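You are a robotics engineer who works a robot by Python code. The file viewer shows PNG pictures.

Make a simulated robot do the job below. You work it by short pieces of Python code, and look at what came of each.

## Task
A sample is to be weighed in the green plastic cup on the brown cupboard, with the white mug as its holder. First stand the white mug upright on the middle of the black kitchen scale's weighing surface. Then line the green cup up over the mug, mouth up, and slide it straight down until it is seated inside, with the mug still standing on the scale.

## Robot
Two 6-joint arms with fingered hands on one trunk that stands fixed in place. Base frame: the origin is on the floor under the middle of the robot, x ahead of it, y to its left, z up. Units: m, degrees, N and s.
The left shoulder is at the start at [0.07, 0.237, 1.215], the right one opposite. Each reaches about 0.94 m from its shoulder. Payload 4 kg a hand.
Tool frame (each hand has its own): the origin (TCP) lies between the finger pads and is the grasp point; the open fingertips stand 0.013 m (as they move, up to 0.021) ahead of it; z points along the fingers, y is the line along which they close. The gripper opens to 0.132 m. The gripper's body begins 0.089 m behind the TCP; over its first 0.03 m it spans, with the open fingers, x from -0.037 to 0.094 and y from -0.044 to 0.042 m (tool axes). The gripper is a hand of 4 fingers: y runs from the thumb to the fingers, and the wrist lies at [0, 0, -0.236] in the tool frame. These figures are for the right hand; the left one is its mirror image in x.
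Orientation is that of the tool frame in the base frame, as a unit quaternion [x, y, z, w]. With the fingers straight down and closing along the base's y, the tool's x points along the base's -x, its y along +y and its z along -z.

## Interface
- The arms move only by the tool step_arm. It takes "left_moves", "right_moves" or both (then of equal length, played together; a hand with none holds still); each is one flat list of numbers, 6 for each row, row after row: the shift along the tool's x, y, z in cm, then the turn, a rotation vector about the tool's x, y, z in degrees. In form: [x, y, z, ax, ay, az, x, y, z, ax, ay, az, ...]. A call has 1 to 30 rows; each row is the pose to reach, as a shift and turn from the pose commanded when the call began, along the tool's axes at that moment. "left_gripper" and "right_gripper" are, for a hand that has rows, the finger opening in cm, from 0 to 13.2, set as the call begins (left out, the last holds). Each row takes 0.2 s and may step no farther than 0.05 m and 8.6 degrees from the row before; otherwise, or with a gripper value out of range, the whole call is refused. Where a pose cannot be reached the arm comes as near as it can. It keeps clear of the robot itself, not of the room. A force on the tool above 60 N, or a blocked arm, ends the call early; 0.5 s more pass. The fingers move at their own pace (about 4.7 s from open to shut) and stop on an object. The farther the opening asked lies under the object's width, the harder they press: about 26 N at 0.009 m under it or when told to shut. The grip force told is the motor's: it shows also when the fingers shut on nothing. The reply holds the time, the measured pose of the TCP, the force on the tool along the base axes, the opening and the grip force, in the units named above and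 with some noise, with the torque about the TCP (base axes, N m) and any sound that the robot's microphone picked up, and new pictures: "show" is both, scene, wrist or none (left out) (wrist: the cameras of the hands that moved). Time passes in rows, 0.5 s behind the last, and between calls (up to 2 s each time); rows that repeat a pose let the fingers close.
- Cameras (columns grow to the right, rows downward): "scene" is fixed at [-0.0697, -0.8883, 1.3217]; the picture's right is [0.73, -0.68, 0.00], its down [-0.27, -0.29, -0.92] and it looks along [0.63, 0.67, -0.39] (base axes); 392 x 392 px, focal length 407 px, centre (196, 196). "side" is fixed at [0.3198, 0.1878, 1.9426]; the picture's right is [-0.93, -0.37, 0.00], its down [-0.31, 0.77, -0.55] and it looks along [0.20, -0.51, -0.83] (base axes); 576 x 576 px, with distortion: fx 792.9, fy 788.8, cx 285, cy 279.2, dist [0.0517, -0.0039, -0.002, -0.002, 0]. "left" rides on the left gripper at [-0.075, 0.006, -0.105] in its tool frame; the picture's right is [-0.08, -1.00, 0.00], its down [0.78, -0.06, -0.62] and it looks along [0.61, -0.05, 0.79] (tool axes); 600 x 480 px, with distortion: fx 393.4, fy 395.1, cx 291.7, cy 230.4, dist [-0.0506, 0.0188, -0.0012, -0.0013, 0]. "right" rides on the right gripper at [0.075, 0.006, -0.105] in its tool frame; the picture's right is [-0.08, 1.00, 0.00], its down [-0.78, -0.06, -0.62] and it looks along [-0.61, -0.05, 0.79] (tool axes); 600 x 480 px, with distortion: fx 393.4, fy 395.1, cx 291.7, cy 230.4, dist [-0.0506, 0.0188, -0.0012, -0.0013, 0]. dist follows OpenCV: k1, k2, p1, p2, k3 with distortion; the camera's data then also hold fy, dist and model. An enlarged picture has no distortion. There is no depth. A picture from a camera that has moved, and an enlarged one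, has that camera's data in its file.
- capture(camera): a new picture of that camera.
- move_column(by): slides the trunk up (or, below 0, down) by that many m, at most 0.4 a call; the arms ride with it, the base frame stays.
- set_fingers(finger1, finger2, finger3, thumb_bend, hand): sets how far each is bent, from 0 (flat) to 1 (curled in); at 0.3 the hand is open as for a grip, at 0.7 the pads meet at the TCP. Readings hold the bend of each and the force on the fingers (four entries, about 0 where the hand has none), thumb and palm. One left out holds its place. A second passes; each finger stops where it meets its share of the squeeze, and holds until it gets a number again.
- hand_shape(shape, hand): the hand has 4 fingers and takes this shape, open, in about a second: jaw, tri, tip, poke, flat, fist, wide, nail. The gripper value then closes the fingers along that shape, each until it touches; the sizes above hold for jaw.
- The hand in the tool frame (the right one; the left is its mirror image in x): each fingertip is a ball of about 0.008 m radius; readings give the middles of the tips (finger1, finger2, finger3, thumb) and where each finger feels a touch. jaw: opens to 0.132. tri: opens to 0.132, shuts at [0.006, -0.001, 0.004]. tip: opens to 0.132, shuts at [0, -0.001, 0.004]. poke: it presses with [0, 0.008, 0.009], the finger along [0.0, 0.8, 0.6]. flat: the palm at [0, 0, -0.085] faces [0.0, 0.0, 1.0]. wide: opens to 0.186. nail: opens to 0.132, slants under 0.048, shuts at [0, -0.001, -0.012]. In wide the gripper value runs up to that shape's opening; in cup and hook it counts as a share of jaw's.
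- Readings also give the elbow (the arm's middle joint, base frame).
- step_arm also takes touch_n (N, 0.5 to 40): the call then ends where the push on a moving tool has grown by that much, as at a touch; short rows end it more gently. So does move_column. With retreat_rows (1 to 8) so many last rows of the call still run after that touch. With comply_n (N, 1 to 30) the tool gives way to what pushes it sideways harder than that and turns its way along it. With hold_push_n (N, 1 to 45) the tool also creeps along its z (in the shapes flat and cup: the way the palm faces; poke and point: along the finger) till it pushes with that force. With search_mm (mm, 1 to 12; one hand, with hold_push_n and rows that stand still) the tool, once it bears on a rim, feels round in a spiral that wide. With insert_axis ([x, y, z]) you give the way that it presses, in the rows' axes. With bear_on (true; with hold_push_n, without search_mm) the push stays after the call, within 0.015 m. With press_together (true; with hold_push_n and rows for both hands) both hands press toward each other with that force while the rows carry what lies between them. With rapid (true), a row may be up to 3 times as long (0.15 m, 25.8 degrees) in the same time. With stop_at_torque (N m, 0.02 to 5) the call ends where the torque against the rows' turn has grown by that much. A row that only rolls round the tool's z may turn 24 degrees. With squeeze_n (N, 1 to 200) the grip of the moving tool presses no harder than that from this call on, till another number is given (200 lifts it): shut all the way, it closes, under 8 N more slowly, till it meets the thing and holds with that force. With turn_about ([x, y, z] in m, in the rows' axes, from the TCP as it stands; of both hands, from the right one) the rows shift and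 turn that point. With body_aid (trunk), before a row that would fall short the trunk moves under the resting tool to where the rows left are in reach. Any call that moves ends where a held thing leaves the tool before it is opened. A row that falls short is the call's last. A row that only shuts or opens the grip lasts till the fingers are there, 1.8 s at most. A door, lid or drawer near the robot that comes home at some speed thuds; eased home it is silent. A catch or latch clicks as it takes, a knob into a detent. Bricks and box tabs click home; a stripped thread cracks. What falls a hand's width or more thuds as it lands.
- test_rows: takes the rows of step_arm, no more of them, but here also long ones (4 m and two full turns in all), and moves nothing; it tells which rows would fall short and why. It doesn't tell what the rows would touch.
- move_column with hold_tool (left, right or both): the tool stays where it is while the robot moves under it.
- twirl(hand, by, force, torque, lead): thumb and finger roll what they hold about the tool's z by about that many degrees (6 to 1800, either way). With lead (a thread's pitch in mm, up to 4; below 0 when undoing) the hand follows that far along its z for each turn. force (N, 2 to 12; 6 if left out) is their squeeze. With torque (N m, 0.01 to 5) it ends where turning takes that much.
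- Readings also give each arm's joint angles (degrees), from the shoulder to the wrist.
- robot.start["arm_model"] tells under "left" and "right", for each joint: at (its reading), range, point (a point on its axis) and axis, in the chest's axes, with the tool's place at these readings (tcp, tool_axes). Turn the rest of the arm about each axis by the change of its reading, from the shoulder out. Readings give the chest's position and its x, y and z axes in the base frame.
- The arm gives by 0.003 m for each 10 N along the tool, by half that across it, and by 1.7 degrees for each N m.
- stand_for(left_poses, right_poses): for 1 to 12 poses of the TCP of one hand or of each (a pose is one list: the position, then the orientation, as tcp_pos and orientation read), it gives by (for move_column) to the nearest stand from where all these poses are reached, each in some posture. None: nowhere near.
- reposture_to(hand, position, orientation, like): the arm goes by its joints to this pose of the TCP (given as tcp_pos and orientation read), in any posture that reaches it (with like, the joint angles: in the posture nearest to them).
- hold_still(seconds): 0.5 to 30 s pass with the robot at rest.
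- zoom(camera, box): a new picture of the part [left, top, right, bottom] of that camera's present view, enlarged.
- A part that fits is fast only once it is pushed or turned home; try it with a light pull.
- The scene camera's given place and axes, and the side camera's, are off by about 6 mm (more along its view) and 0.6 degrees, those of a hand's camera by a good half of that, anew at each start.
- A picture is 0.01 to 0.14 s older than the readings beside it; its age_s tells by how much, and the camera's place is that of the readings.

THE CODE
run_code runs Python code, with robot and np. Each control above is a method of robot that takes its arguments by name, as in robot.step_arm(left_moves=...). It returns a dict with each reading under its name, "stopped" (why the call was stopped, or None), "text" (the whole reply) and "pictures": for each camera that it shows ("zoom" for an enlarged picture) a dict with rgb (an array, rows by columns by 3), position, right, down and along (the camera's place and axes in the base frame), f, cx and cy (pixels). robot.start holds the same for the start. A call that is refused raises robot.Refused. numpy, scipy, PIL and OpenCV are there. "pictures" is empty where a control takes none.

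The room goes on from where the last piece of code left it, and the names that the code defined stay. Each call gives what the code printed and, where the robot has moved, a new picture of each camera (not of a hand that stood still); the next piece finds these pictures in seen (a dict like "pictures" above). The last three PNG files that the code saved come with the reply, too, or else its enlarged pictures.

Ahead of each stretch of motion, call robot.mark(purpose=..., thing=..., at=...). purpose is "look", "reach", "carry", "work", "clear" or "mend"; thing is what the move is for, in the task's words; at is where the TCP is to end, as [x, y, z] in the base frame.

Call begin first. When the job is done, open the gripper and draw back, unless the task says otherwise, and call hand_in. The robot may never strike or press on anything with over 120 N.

Request:
begin()

```text
The code runs in /workdir/runs/start0.
time_s: 0.0
left_tcp_pos: [0.4347, 0.3695, 1.0672]
left_orientation: [0.0, 1.0, -0.001, 0.0]
left_wrist_force: [0.5, 0.0, -0.4]
left_wrist_torque: [-0.03, 0.01, 0.0]
left_grip_width: 0.1318
left_gripper_force: 0.0
left_shape: jaw
left_bend: [0.3, 0.3, 0.3, 0.3]
left_finger forces: [0.0, 0.0, 0.0, 0.1, 0.0, 0.0]
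left_fingertips: [[-0.0228, 0.0748, 0.0049], [-0.0002, 0.0733, 0.0056], [0.0225, 0.0742, 0.0053], [0.0002, -0.0764, 0.0041]]
left_joint angles: [-11.7, 140.2, 0.0, 121.2, -49.4, 55.7, -66.3]
left_elbow: [0.1567, 0.4644, 1.4759]
right_tcp_pos: [0.2265, -0.3385, 1.198]
right_orientation: [-0.001, 1.0, 0.001, 0.001]
right_wrist_force: [-0.5, 0.3, 0.4]
right_wrist_torque: [0.03, 0.0, 0.0]
right_grip_width: 0.1317
right_gripper_force: 0.0
right_shape: jaw
right_bend: [0.3, 0.3, 0.3, 0.3]
right_finger forces: [0.1, 0.1, 0.1, 0.0, 0.0, 0.0]
right_fingertips: [[0.0226, 0.0736, 0.0056], [0.0003, 0.0751, 0.0052], [-0.0231, 0.0745, 0.0049], [0.0014, -0.0748, 0.0045]]
right_joint angles: [46.1, 111.5, 0.0, 141.8, -41.7, 104.2, 139.0]
right_elbow: [-0.0026, -0.5682, 1.3299]
trunk travel left (down, up): [-0.698, 0.242]
chest position: [0.0007, -0.0009, 1.216]
chest axes: [[1.0, 0.0002, -0.0002], [-0.0002, 1.0, 0.0], [0.0002, 0.0, 1.0]]
at 0 s; pictures: scene, right, left, side
```

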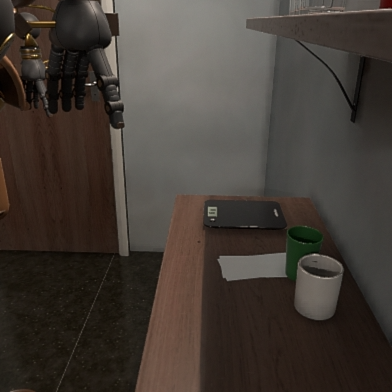

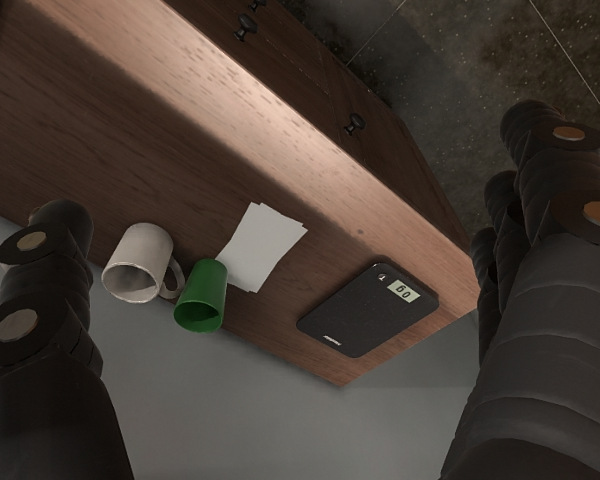

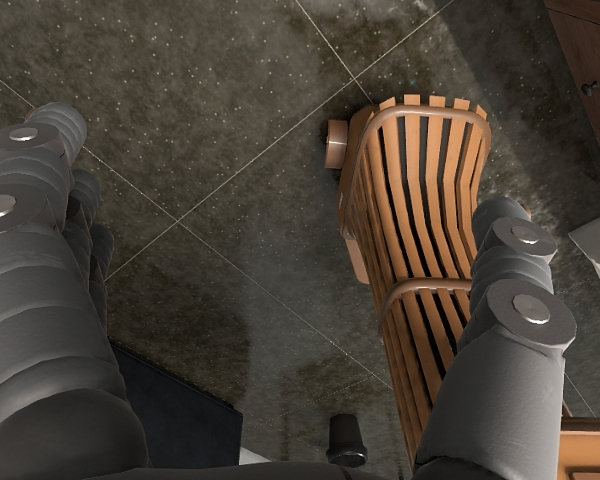

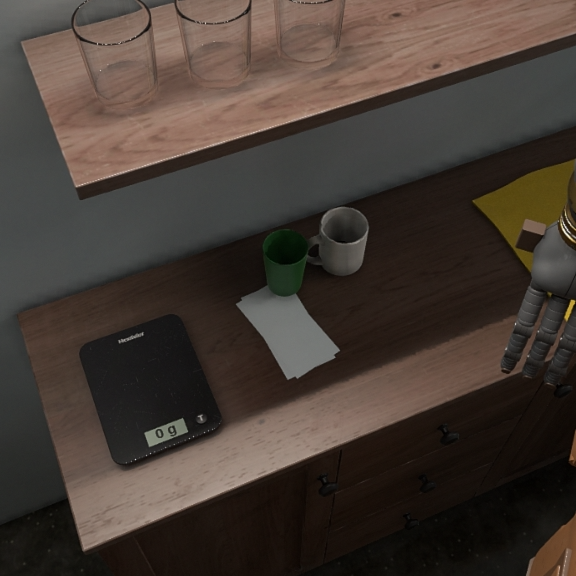

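```python
import cv2, json
from PIL import Image
S=robot.start
print(S.keys())
for k,p in S['pictures'].items():
    print(k,{a:(b if a!='rgb' else b.shape) for a,b in p.items()})
print(json.dumps(S['arm_model'],default=lambda o:np.array(o).tolist()))
Z={}
Z['side1']=robot.zoom(camera='side',box=[245,185,385,325])['pictures']['zoom']
Z['scene1']=robot.zoom(camera='scene',box=[260,215,370,325])['pictures']['zoom']
Z['right1']=robot.zoom(camera='right',box=[90,205,240,345])['pictures']['zoom']
for k,p in Z.items():
    print(k,{a:(b if a!='rgb' else b.shape) for a,b in p.items()})
    Image.fromarray(p['rgb']).save(k+'.png')
```

```text
dict_keys(['stopped', 'text', 'time_s', 'left_tcp_pos', 'left_orientation', 'left_wrist_force', 'left_wrist_torque', 'left_grip_width', 'left_gripper_force', 'left_shape', 'left_bend', 'left_finger forces', 'left_fingertips', 'left_joint angles', 'left_elbow', 'right_tcp_pos', 'right_orientation', 'right_wrist_force', 'right_wrist_torque', 'right_grip_width', 'right_gripper_force', 'right_shape', 'right_bend', 'right_finger forces', 'right_fingertips', 'right_joint angles', 'right_elbow', 'trunk travel left (down, up)', 'chest position', 'chest axes', 'pictures', 'arm_model'])
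scene {'position': array([-0.0697, -0.8883,  1.3217]), 'right': array([ 0.7324, -0.6809,  0.    ]), 'down': array([-0.2684, -0.2887, -0.919 ]), 'along': array([ 0.6258,  0.673 , -0.3942]), 'f': 407.1, 'cx': 196.0, 'cy': 196.0, 'age_s': 0.063, 'rgb': (392, 392, 3)}
right {'position': array([ 0.1519, -0.3326,  1.3024]), 'right': array([ 7.71e-02,  9.97e-01, -9.00e-04]), 'down': array([ 0.7852, -0.0602,  0.6164]), 'along': array([ 0.6145, -0.0482, -0.7874]), 'f': 393.4, 'cx': 291.7, 'cy': 230.4, 'fy': 395.1, 'dist': array([-0.0506,  0.0188, -0.0012, -0.0013,  0.    ]), 'model': 'radial', 'age_s': 0.062, 'rgb': (480, 600, 3)}
left {'position': array([0.5091, 0.3741, 1.1715]), 'right': array([ 0.0781, -0.997 ,  0.0014]), 'down': array([-0.7844, -0.0606,  0.6174]), 'along': array([-0.6154, -0.0493, -0.7867]), 'f': 393.4, 'cx': 291.7, 'cy': 230.4, 'fy': 395.1, 'dist': array([-0.0506,  0.0188, -0.0012, -0.0013,  0.    ]), 'model': 'radial', 'age_s': 0.071, 'rgb': (480, 600, 3)}
side {'position': array([0.3198, 0.1878, 1.9426]), 'right': array([-0.929 , -0.3701,  0.    ]), 'down': array([-0.3084,  0.7742, -0.5528]), 'along': array([ 0.2046, -0.5135, -0.8333]), 'f': 792.9, 'cx': 285.0, 'cy': 279.2, 'fy': 788.8, 'dist': array([ 0.0517, -0.0039, -0.002 , -0.002 ,  0.    ]), 'model': 'radial', 'age_s': 0.064, 'rgb': (576, 576, 3)}
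{"left": {"at": [-11.69, 140.18, 0.0, 121.22, -49.36, 55.72, -66.31], "range": [[-66.0, 170.0], [-23.0, 147.0], [0.0, 0.0], [2.0, 144.0], [-164.0, 164.0], [-115.0, 115.0], [-172.0, 172.0]], "point": [[0.0697, 0.1638, 0.0003], [0.0697, 0.2367, 0.0003], [0.0864, 0.3056, 0.0811], [0.1561, 0.4662, 0.2635], [0.2588, 0.4471, 0.2188], [0.4346, 0.37, 0.088], [0.4347, 0.3699, 0.033]], "axis": [[0.0, -1.0, 0.0], [0.9793, 0.0, -0.2024], [0.0, 0.0, 0.0], [-0.1296, 0.7681, -0.6271], [-0.7569, 0.332, 0.563], [0.4017, 0.9158, 0.0], [-0.0003, 0.0001, 1.0]], "slides": [false, false, false, false, false, false, false], "tcp": [0.4347, 0.3699, -0.1483], "tool_axes": [[-1.0, -0.0001, -0.0003], [-0.0001, 1.0, -0.0001], [0.0003, -0.0001, -1.0]]}, "right": {"at": [46.13, 111.51, 0.0, 141.84, -41.71, 104.2, 138.97], "range": [[-66.0, 170.0], [-23.0, 147.0], [0.0, 0.0], [2.0, 144.0], [-164.0, 164.0], [-115.0, 115.0], [-172.0, 172.0]], "point": [[0.0697, -0.1638, 0.0003], [0.0697, -0.2367, 0.0003], [0.0413, -0.3368, 0.0276], [-0.0034, -0.5702, 0.1139], [0.0781, -0.5082, 0.1634], [0.2258, -0.3382, 0.2204], [0.2258, -0.3382, 0.1654]], "axis": [[0.0, -1.0, 0.0], [-0.6929, 0.0, -0.7211], [0.0, 0.0, 0.0], [-0.6708, 0.3667, 0.6446], [0.636, 0.7315, 0.2457], [-0.7546, 0.6562, -0.0005], [0.0006, -0.0001, -1.0]], "slides": [false, false, false, false, false, false, false], "tcp": [0.226, -0.3383, -0.0159], "tool_axes": [[-1.0, -0.0003, -0.0006], [-0.0003, 1.0, -0.0001], [0.0006, -0.0001, -1.0]]}}
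side1 {'position': array([0.3198, 0.1878, 1.9426]), 'right': array([-0.929 , -0.3701,  0.    ]), 'down': array([-0.3084,  0.7742, -0.5528]), 'along': array([ 0.2046, -0.5135, -0.8333]), 'f': 3249.1, 'cx': 165.1, 'cy': 387.3, 'age_s': 0.064, 'rgb': (576, 576, 3)}
scene1 {'position': array([-0.0697, -0.8883,  1.3217]), 'right': array([ 0.7324, -0.6809,  0.    ]), 'down': array([-0.2684, -0.2887, -0.919 ]), 'along': array([ 0.6258,  0.673 , -0.3942]), 'f': 1450.7, 'cx': -228.1, 'cy': -67.7, 'age_s': 0.063, 'rgb': (392, 392, 3)}
right1 {'position': array([ 0.1519, -0.3326,  1.3024]), 'right': array([ 7.71e-02,  9.97e-01, -9.00e-04]), 'down': array([ 0.7852, -0.0602,  0.6164]), 'along': array([ 0.6145, -0.0482, -0.7874]), 'f': 1331.0, 'cx': 733.5, 'cy': 86.0, 'age_s': 0.062, 'rgb': (479, 600, 3)}
at 0 s; pictures: side1.png, scene1.png, right1.png
```

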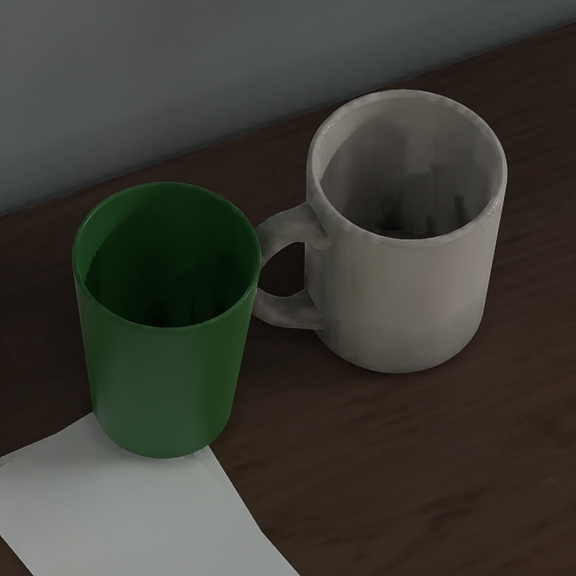

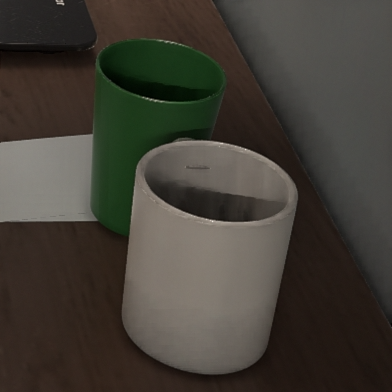

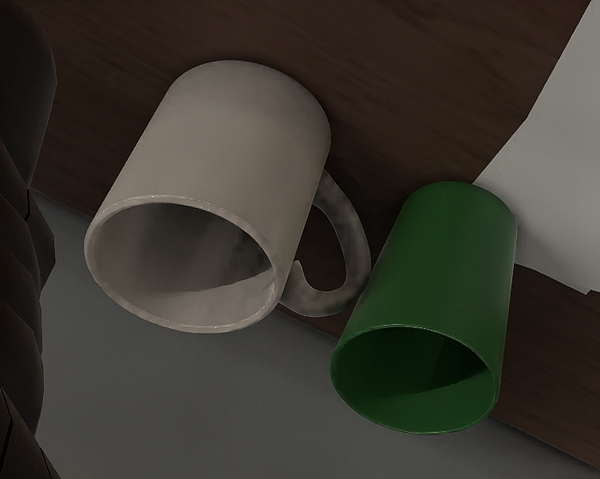

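```python
Z['side2']=robot.zoom(camera='side',box=[60,300,240,480])['pictures']['zoom']
Z['scene2']=robot.zoom(camera='scene',box=[165,170,325,330])['pictures']['zoom']
Z['right2']=robot.zoom(camera='right',box=[285,240,485,400])['pictures']['zoom']
for k in ['side2','scene2','right2']:
    p=Z[k]
    print(k,{a:(b if a!='rgb' else b.shape) for a,b in p.items()})
    im=Image.fromarray(p['rgb']); im=im.resize((im.width*2,im.height*2),Image.LANCZOS)
    a=(255*(np.array(im)/255.)**0.7).astype(np.uint8)
    Image.fromarray(a).save(k+'.png')
```

```text
side2 {'position': array([0.3198, 0.1878, 1.9426]), 'right': array([-0.929 , -0.3701,  0.    ]), 'down': array([-0.3084,  0.7742, -0.5528]), 'along': array([ 0.2046, -0.5135, -0.8333]), 'f': 2530.2, 'cx': 716.2, 'cy': -66.9, 'age_s': 0.064, 'rgb': (576, 576, 3)}
scene2 {'position': array([-0.0697, -0.8883,  1.3217]), 'right': array([ 0.7324, -0.6809,  0.    ]), 'down': array([-0.2684, -0.2887, -0.919 ]), 'along': array([ 0.6258,  0.673 , -0.3942]), 'f': 997.4, 'cx': 75.9, 'cy': 63.7, 'age_s': 0.063, 'rgb': (392, 392, 3)}
right2 {'position': array([ 0.1519, -0.3326,  1.3024]), 'right': array([ 7.71e-02,  9.97e-01, -9.00e-04]), 'down': array([ 0.7852, -0.0602,  0.6164]), 'along': array([ 0.6145, -0.0482, -0.7874]), 'f': 1153.9, 'cx': 19.7, 'cy': -28.0, 'age_s': 0.062, 'rgb': (479, 600, 3)}
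at 0 s; pictures: side2.png, scene2.png, right2.png
```

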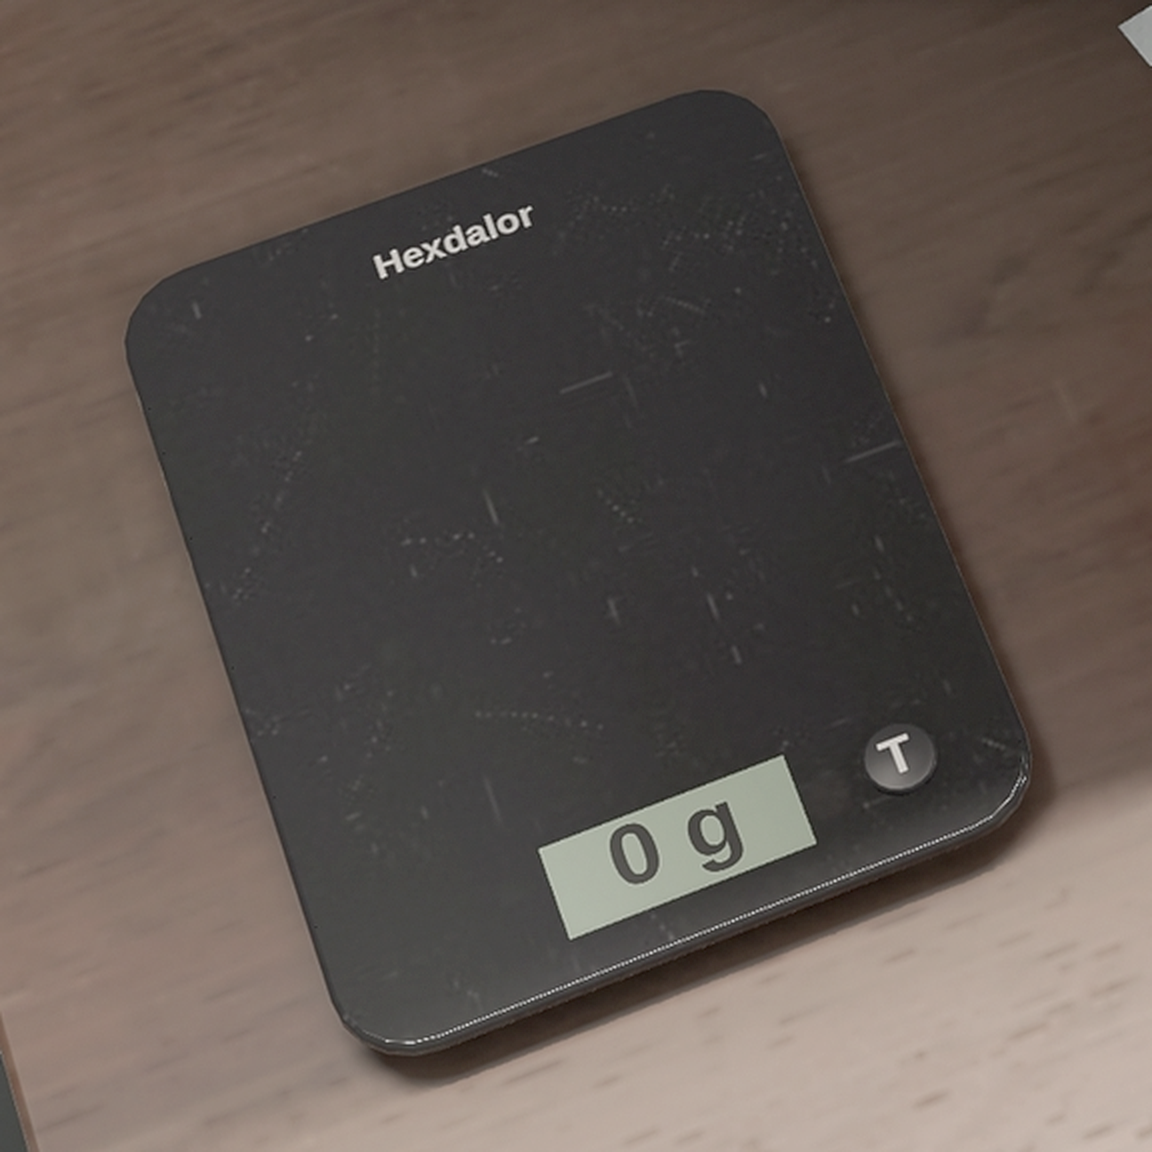

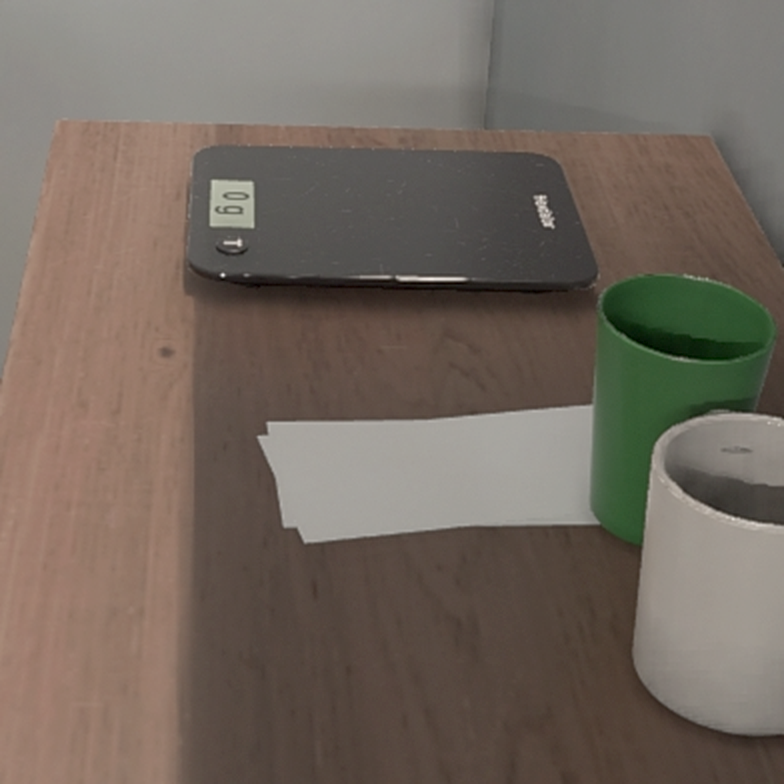

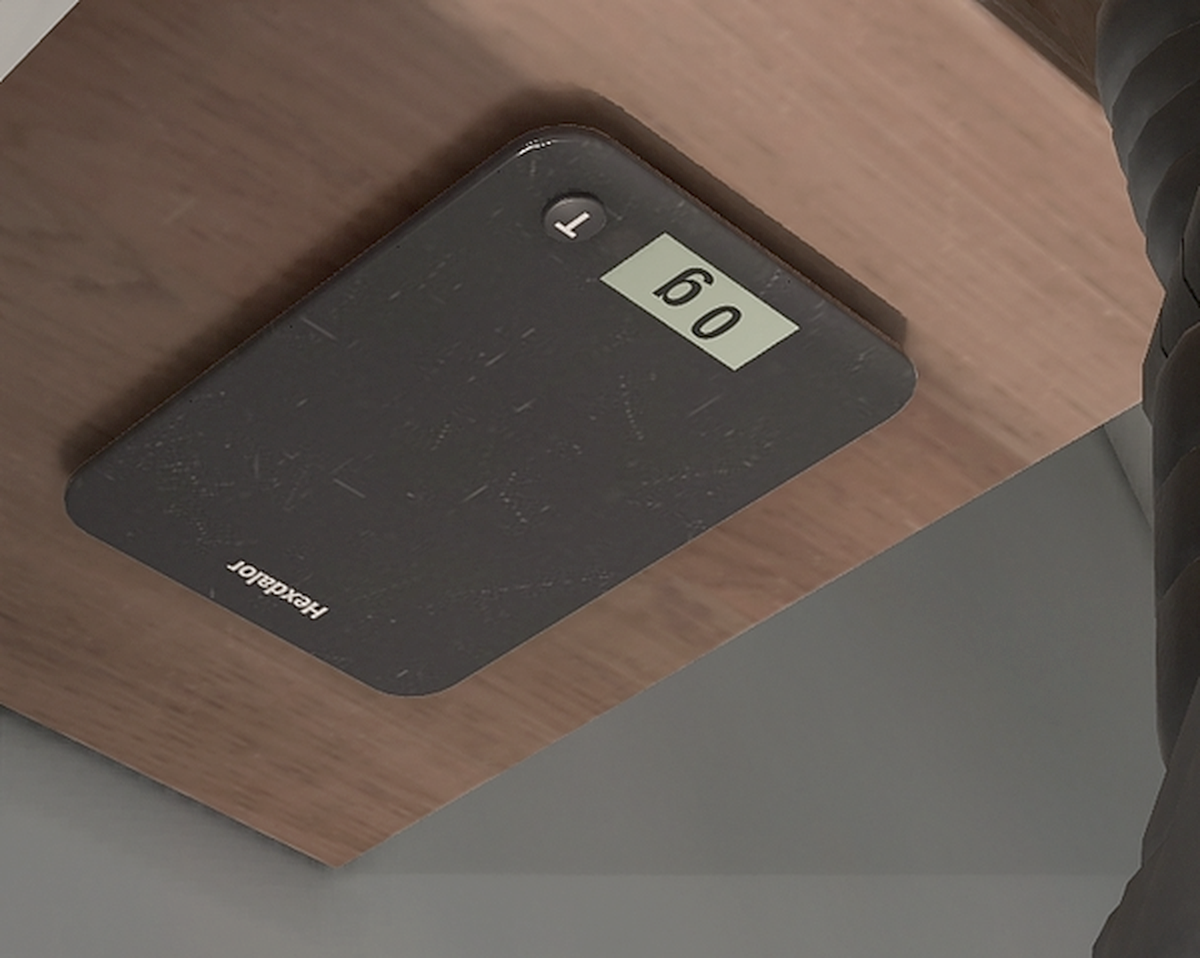

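```python
Z['side3']=robot.zoom(camera='side',box=[220,260,360,400])['pictures']['zoom']
Z['right3']=robot.zoom(camera='right',box=[195,190,335,302])['pictures']['zoom']
Z['scene3']=robot.zoom(camera='scene',box=[232,0,392,160])['pictures']['zoom']
def show(k,p=None,s=2,g=0.7):
    p=p or Z[k]
    im=Image.fromarray(p['rgb']); im=im.resize((im.width*s,im.height*s),Image.LANCZOS)
    a=(255*(np.array(im)/255.)**g).astype(np.uint8)
    Image.fromarray(a).save(k+'.png')
for k in ['side3','right3','scene3']: show(k)
```

```text
at 0 s; pictures: side3.png, right3.png, scene3.png
```

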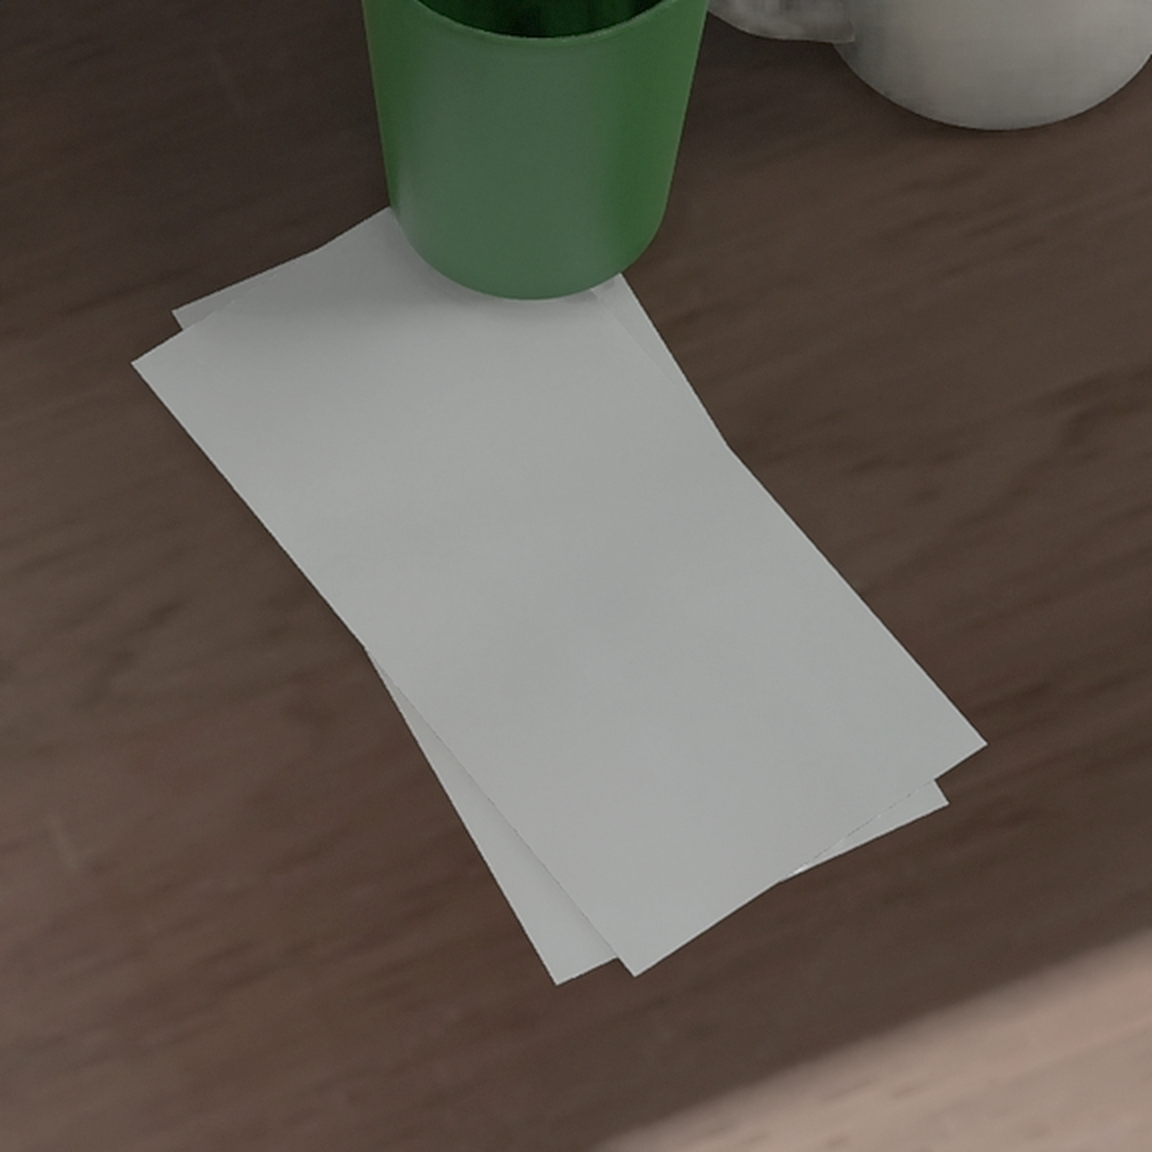

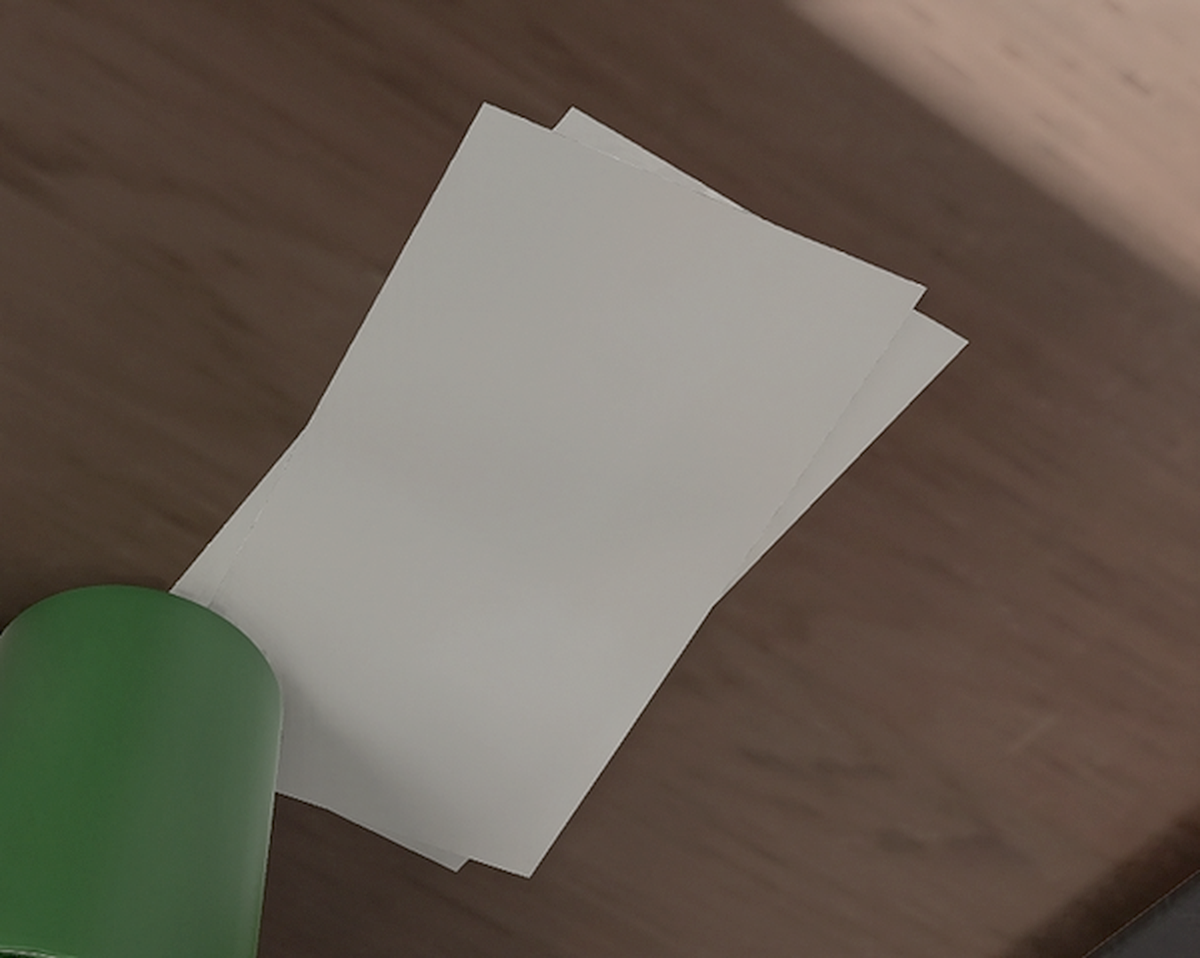

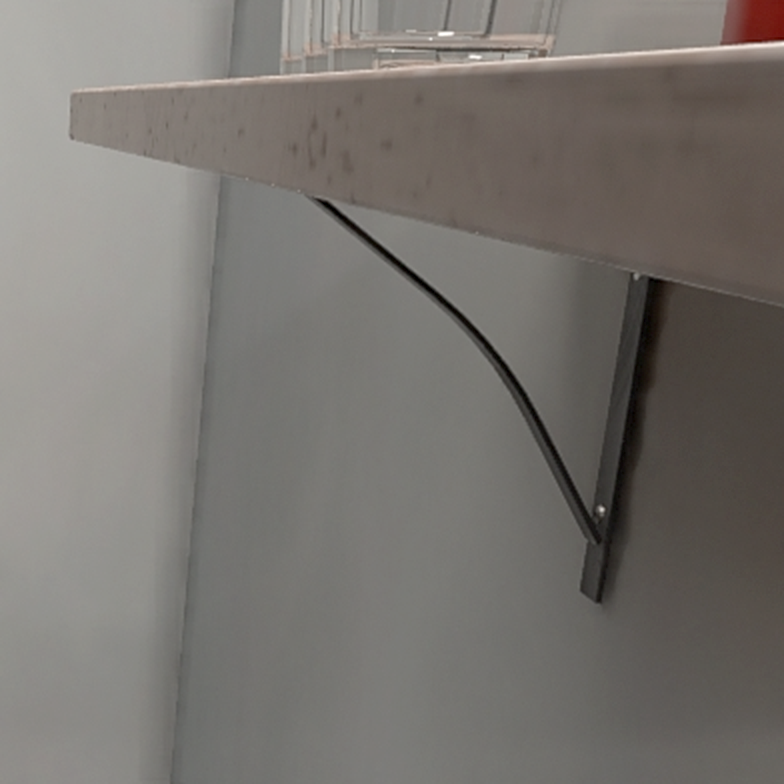

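```python
from scipy.spatial.transform import Rotation as Rot
from scipy.optimize import least_squares
np.set_printoptions(precision=4,suppress=True,linewidth=150)
for k in ['side','scene','right']: Z[k+'0']=S['pictures'][k]
def camname(k):
    for c in ['side','scene','right']:
        if k.startswith(c): return c
CORR={c:np.zeros(6) for c in ['side','scene','right']}
def campose(k,corr=None):
    p=Z[k]; c=(corr or CORR)[camname(k)]
    R=np.stack([p['right'],p['down'],p['along']],1)
    U,_,Vt=np.linalg.svd(R); R=U@Vt
    return np.array(p['position'])+R@c[:3], R@Rot.from_rotvec(c[3:]).as_matrix()
def proj(k,X,corr=None):
    p=Z[k]; t,R=campose(k,corr)
    Xc=(np.atleast_2d(X)-t)@R
    x=Xc[:,0]/Xc[:,2]; y=Xc[:,1]/Xc[:,2]
    if 'dist' in p:
        k1,k2,p1,p2,k3=p['dist']; r2=x*x+y*y; d=1+k1*r2+k2*r2**2+k3*r2**3
        x,y=x*d+2*p1*x*y+p2*(r2+2*x*x), y*d+p1*(r2+2*y*y)+2*p2*x*y
    return np.stack([p['f']*x+p['cx'],p.get('fy',p['f'])*y+p['cy']],1)
def ray(k,uv,corr=None):
    p=Z[k]; t,R=campose(k,corr)
    K=np.array([[p['f'],0,p['cx']],[0,p.get('fy',p['f']),p['cy']],[0,0,1]])
    n=cv2.undistortPoints(np.array(uv,float).reshape(-1,1,2),K,np.array(p.get('dist',np.zeros(5)),float)).reshape(-1,2)
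    d=np.c_[n,np.ones(len(n))]@R.T
    return t,d/np.linalg.norm(d,axis=1,keepdims=True)
def onz(k,uv,z,corr=None):
    t,d=ray(k,uv,corr); return t+d*((z-t[2])/d[:,2])[:,None]
def tri(obs):
    A=np.zeros((3,3));b=np.zeros(3)
    for k,uv in obs:
        t,d=ray(k,uv); d=d[0]; M=np.eye(3)-np.outer(d,d); A+=M;b+=M@t
    return np.linalg.solve(A,b)
h=lambda u,v:(u/2,v/2)
PTS={
'dTL':[('side2',h(539,849)),('right2',h(736,371)),('scene2',h(252,181))],
'dTR':[('side2',h(783,755)),('right2',h(600,277)),('scene2',h(254,228))],
'dBR':[('side2',h(817,843)),('right2',h(665,233)),('scene2',h(210,227))],
'dBL':[('side2',h(570,939)),('right2',h(799,327)),('scene2',h(211,180))],
'T':[('side2',h(896,752)),('right2',h(573,223)),('scene2',h(233,243))],
'hex':[('side2',h(454,241)),('right2',h(277,591)),('scene2',h(543,212))],
'cb':[('side0',(18,314)),('right2',h(335,868)),('scene2',h(711,135))],
'cf':[('side0',(83,552)),('scene2',h(58,121))],
'p1':[('side3',h(987,744)),('right3',h(484,102)),('scene2',h(304,544))],
'p2':[('side3',h(948,803)),('right3',h(573,107)),('scene2',h(283,527))],
'p3':[('side3',h(636,976)),('right3',h(927,288)),('scene2',h(257,435))],
'p4':[('side3',h(557,985)),('right3',h(969,342)),('scene2',h(267,422))],
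'p5':[('side3',h(131,363)),('right3',h(529,878))],
'p6':[('side3',h(172,311)),('right3',h(457,872))],
'shelf':[('side0',(76,190)),('scene3',h(72,91))],
}
names=list(PTS)
X0=np.array([tri(PTS[n]) for n in names])
for n,x in zip(names,X0): print(n,x,[np.round(proj(k,x)[0]-uv,1) for k,uv in PTS[n]])
cams=['side','scene','right']
SIG={'side':np.r_[.0035,.0035,.006,[np.radians(.35)]*3],'scene':np.r_[.0035,.0035,.006,[np.radians(.35)]*3],'right':np.r_[.002,.002,.0035,[np.radians(.22)]*3]}
def res(v):
    corr={c:v[6*i:6*i+6] for i,c in enumerate(cams)}
    X=v[18:].reshape(-1,3); r=[]
    for c in cams: r+=list(corr[c]/SIG[c])
    for n,x in zip(names,X):
        for k,uv in PTS[n]:
            r+=list((proj(k,x,corr)[0]-uv)/(1.0 if k.endswith('0') or n in('hex','T') else 0.6))
    D=dict(zip(names,X))
    for g,s in ((['dTL','dTR','dBR','dBL','hex'],.0004),(['p1','p2','p3','p4','p5','p6','cb','cf'],.0006)):
        zz=np.array([D[a][2] for a in g]); r+=list((zz-zz.mean())/s)
    return np.array(r)
sol=least_squares(res,np.r_[np.zeros(18),X0.ravel()],x_scale=0.01)
CORR={c:sol.x[6*i:6*i+6] for i,c in enumerate(cams)}
print(CORR, sol.cost)
D=dict(zip(names,sol.x[18:].reshape(-1,3)))
C=np.linalg.inv(sol.jac.T@sol.jac); sd=np.sqrt(np.diag(C))[18:].reshape(-1,3)
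for i,n in enumerate(names): print(n,D[n],sd[i],[np.round(proj(k,D[n])[0]-uv,1) for k,uv in PTS[n]])
```

```text
dTL [ 0.6836 -0.1643  0.841 ] [array([-1.1, -7.9]), array([ 5.7, -5.5]), array([ 0.9, -0.2])]
dTR [ 0.6416 -0.2069  0.84  ] [array([-1.1, -8.2]), array([ 6. , -5.6]), array([ 0.8, -0.1])]
dBR [ 0.6247 -0.1899  0.8402] [array([-1.3, -8.3]), array([ 6.4, -6. ]), array([ 1. , -0.2])]
dBL [ 0.667  -0.1475  0.8406] [array([-1. , -8.2]), array([ 6.4, -4.8]), array([0.9, 0.2])]
T [ 0.6163 -0.2163  0.8429] [array([-0.7, -8. ]), array([ 6.8, -5.7]), array([ 1.2, -0.1])]
hex [ 0.7774 -0.3009  0.8403] [array([-0.1, -7.4]), array([ 5.2, -7.6]), array([ 1.5, -1.7])]
cb [ 0.9783 -0.281   0.8214] [array([-0.3, -2.4]), array([ 3. , -6.2]), array([ 0.2, -1.3])]
cf [0.6872 0.0171 0.8198] [array([-0.8, -1.3]), array([-1.5,  0.6])]
p1 [ 0.4638 -0.4118  0.8234] [array([ -0.7, -11.9]), array([ 12.4, -12.3]), array([ 1.6, -0.6])]
p2 [ 0.4665 -0.3969  0.8231] [array([ -0.6, -11.8]), array([ 12.4, -11.6]), array([ 1.5, -0.4])]
p3 [ 0.5093 -0.339   0.8244] [array([ -1. , -11.9]), array([ 11.7, -10.1]), array([ 1.1, -0.1])]
p4 [ 0.5229 -0.3323  0.8228] [array([ -1.3, -11.9]), array([ 11.2, -10.5]), array([ 1.1, -0.2])]
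p5 [ 0.654  -0.4296  0.8253] [array([ -0.3, -12.5]), array([ 9.5, -8.2])]
p6 [ 0.6512 -0.4441  0.8253] [array([ -0.1, -12.3]), array([ 9.5, -8.1])]
shelf [ 0.7089 -0.2184  1.3254] [array([-0.9, -3.2]), array([-2.7,  2.6])]
{'side': array([-0.0001, -0.0038,  0.0005,  0.0028, -0.0001, -0.0025]), 'scene': array([ 0.0013,  0.0008,  0.0024,  0.0033,  0.0001, -0.0083]), 'right': array([ 0.0011, -0.0009, -0.001 ,  0.0007,  0.0027,  0.0041])} 11.776284457250858
dTL [ 0.6827 -0.1661  0.8454] [0.0041 0.0027 0.0038] [array([-0.2,  0.2]), array([-0.3, -0.3]), array([0.3, 0.1])]
dTR [ 0.6406 -0.2085  0.8448] [0.0039 0.0026 0.0038] [array([0.2, 0.1]), array([-0. ,  0.4]), array([-0.1, -0.2])]
dBR [ 0.6238 -0.1917  0.8449] [0.0038 0.0026 0.0038] [array([ 0., -0.]), array([ 0. , -0.1]), array([ 0. , -0.3])]
dBL [ 0.666  -0.1495  0.845 ] [0.004  0.0028 0.0038] [array([0.1, 0. ]), array([0.2, 0.3]), array([0.2, 0.4])]
T [ 0.6158 -0.2181  0.8471] [0.0038 0.0026 0.0038] [array([0.2, 0.3]), array([0. , 0.3]), array([0.5, 0.1])]
hex [ 0.7768 -0.302   0.8451] [0.0047 0.0028 0.0038] [array([0.1, 0. ]), array([ 0.5, -0.7]), array([ 1.3, -0.7])]
cb [ 0.9762 -0.2818  0.8271] [0.0061 0.0032 0.004 ] [array([-0. , -0.3]), array([-0. ,  0.1]), array([-0.2,  0.2])]
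cf [0.6862 0.0114 0.8266] [0.0044 0.0035 0.004 ] [array([-0. , -1.4]), array([-0.4, -0.6])]
p1 [ 0.4642 -0.4132  0.8272] [0.0032 0.0023 0.0039] [array([-0.1, -0. ]), array([-0. , -0.2]), array([ 0.2, -0.2])]
p2 [ 0.4668 -0.3983  0.8269] [0.0032 0.0023 0.0039] [array([0.2, 0.1]), array([0. , 0.2]), array([ 0.1, -0. ])]
p3 [ 0.5094 -0.3405  0.8279] [0.0033 0.0023 0.0039] [array([-0.2,  0. ]), array([-0. , -0.1]), array([-0.1,  0.6])]
p4 [ 0.5228 -0.3337  0.827 ] [0.0034 0.0024 0.0039] [array([-0.1, -0.2]), array([ 0.1, -0.1]), array([-0.3, -0. ])]
p5 [ 0.6544 -0.431   0.8272] [0.004  0.0027 0.004 ] [array([-0. , -0.1]), array([ 0. , -0.1])]
p6 [ 0.6517 -0.4456  0.8271] [0.004  0.0027 0.004 ] [array([0. , 0.1]), array([-0.1,  0.1])]
shelf [ 0.7078 -0.2192  1.33  ] [0.0036 0.0028 0.0025] [array([-0.2, -1. ]), array([-0.2,  0.2])]
at 0 s; pictures: none, as the robot has not moved
```

```python
ZT=0.8265
th=np.linspace(0,2*np.pi,721)
def circ(x,y,z,r,t=th): return np.c_[x+r*np.cos(t),y+r*np.sin(t),np.full_like(t,z)]
def dist_to(k,c,pts):
    P=proj(k,circ(*c)); pts=np.array(pts,float); out=[]
    for q in pts:
        i=np.argmin(np.linalg.norm(P[:-1]-q,axis=1)); tg=P[i+1]-P[i-1 if i>0 else -2]; tg/=np.linalg.norm(tg)
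        out.append(tg[0]*(q-P[i])[1]-tg[1]*(q-P[i])[0])
    return np.array(out)
def fitc(obs,c0):
    s=least_squares(lambda c:np.concatenate([dist_to(k,c,p) for k,p in obs.items()]),c0,x_scale=.01,diff_step=1e-4,loss='soft_l1'); return s.x,np.std(s.fun)
mug_obs={'side1':[(400,89),(307,160),(508,170),(410,247),(340,222),(480,220),(335,110),(475,112)],
 'scene1':[(135,172),(298,198),(200,141),(230,230),(160,205),(270,161)],
 'right1':[(84,243),(160,195),(281,285),(205,333),(120,302),(240,220)]}
cup_obs={'side1':[(160,181),(72,252),(262,258),(170,334),(100,308),(235,207)],
 'scene1':[(96,62),(226,78),(148,39),(175,104)],
 'right1':[(331,370),(400,325),(499,392),(430,435),(360,414),(470,346)]}
mr,e=fitc(mug_obs,[.52,-.58,.92,.04]);print('mug rim',mr,e)
cr,e=fitc(cup_obs,[.6,-.5,.93,.037]);print('cup rim',cr,e)
from scipy.ndimage import map_coordinates, gaussian_filter
def edges(k,c,w=4,n=72,tt=None):
    im=gaussian_filter(Z[k]['rgb'].astype(float),(0.8,0.8,0))
    t=np.linspace(0,2*np.pi,n,endpoint=False) if tt is None else tt
    P=proj(k,circ(*c,t)); T=proj(k,circ(*c,t+.01))-P; T/=np.linalg.norm(T,axis=1,keepdims=True); N=np.c_[T[:,1],-T[:,0]]
    s=np.arange(-w,w+.01,.25); out=[]
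    for p,nn in zip(P,N):
        q=p+s[:,None]*nn
        v=np.stack([map_coordinates(im[...,ch],[q[:,1],q[:,0]],order=1) for ch in range(3)],1)
        g=np.linalg.norm(v[4:]-v[:-4],axis=1); i=np.argmax(g)
        if g[i]>4 and 0<i<len(g)-1: out.append(q[i+2])
    return np.array(out)
def far(k,c,span=100,near=False,n=40):
    t,_=campose(k); a=np.arctan2(c[1]-t[1],c[0]-t[0])+(np.pi if near else 0)
    return a+np.radians(np.linspace(-span,span,n))
ks=['side1','scene1','right1']
def fitbody(c,rb,zb):
    v=np.r_[c,rb,zb]
    for it in range(3):
        top={k:edges(k,v[:4],w=4,tt=far(k,v,85)) for k in ks}
        bot={k:edges(k,[v[0],v[1],v[5],v[4]],w=8 if it==0 else 4,tt=far(k,v,65,True)) for k in ks}
        f=lambda v:np.concatenate([dist_to(k,v[:4],top[k]) for k in ks]+[dist_to(k,[v[0],v[1],v[5],v[4]],bot[k]) for k in ks if len(bot[k]) and not(k=='scene1' and c is cr)])
        s=least_squares(f,v,x_scale=.01,diff_step=1e-4,loss='cauchy'); v=s.x
    return v,np.median(abs(s.fun))
MUG,e=fitbody(mr,mr[3]-.001,ZT+.003);print(MUG,e)
CUP,e=fitbody(cr,.029,ZT+.002);print(CUP,e)
def overlay(k,curves,s=2,g=.7,name=None):
    im=Image.fromarray(Z[k]['rgb']); im=im.resize((im.width*s,im.height*s),Image.LANCZOS)
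    a=np.ascontiguousarray((255*(np.array(im)/255.)**g).astype(np.uint8))
    for cv in curves:
        for q in proj(k,cv): cv2.circle(a,(int(round((q[0]+.5)*s-.5)),int(round((q[1]+.5)*s-.5))),1,(255,0,0),-1)
    Image.fromarray(a).save((name or k)+'.png')
t2=th[::10]
for k in ks: overlay(k,[circ(*v[:4],t2) for v in(MUG,CUP)]+[circ(v[0],v[1],v[5],v[4],t2) for v in (MUG,CUP)])
```

```text
mug rim [ 0.5242 -0.5845  0.9194  0.0394] 1.936119545548907
cup rim [ 0.5945 -0.5031  0.9267  0.0362] 1.616156823573729
[ 0.5242 -0.5837  0.9199  0.0397  0.0371  0.8289] 0.29927142065906565
[ 0.596  -0.5018  0.9235  0.0393  0.0287  0.8274] 0.5081229625925947
at 0 s; pictures: side1.png, scene1.png, right1.png
```

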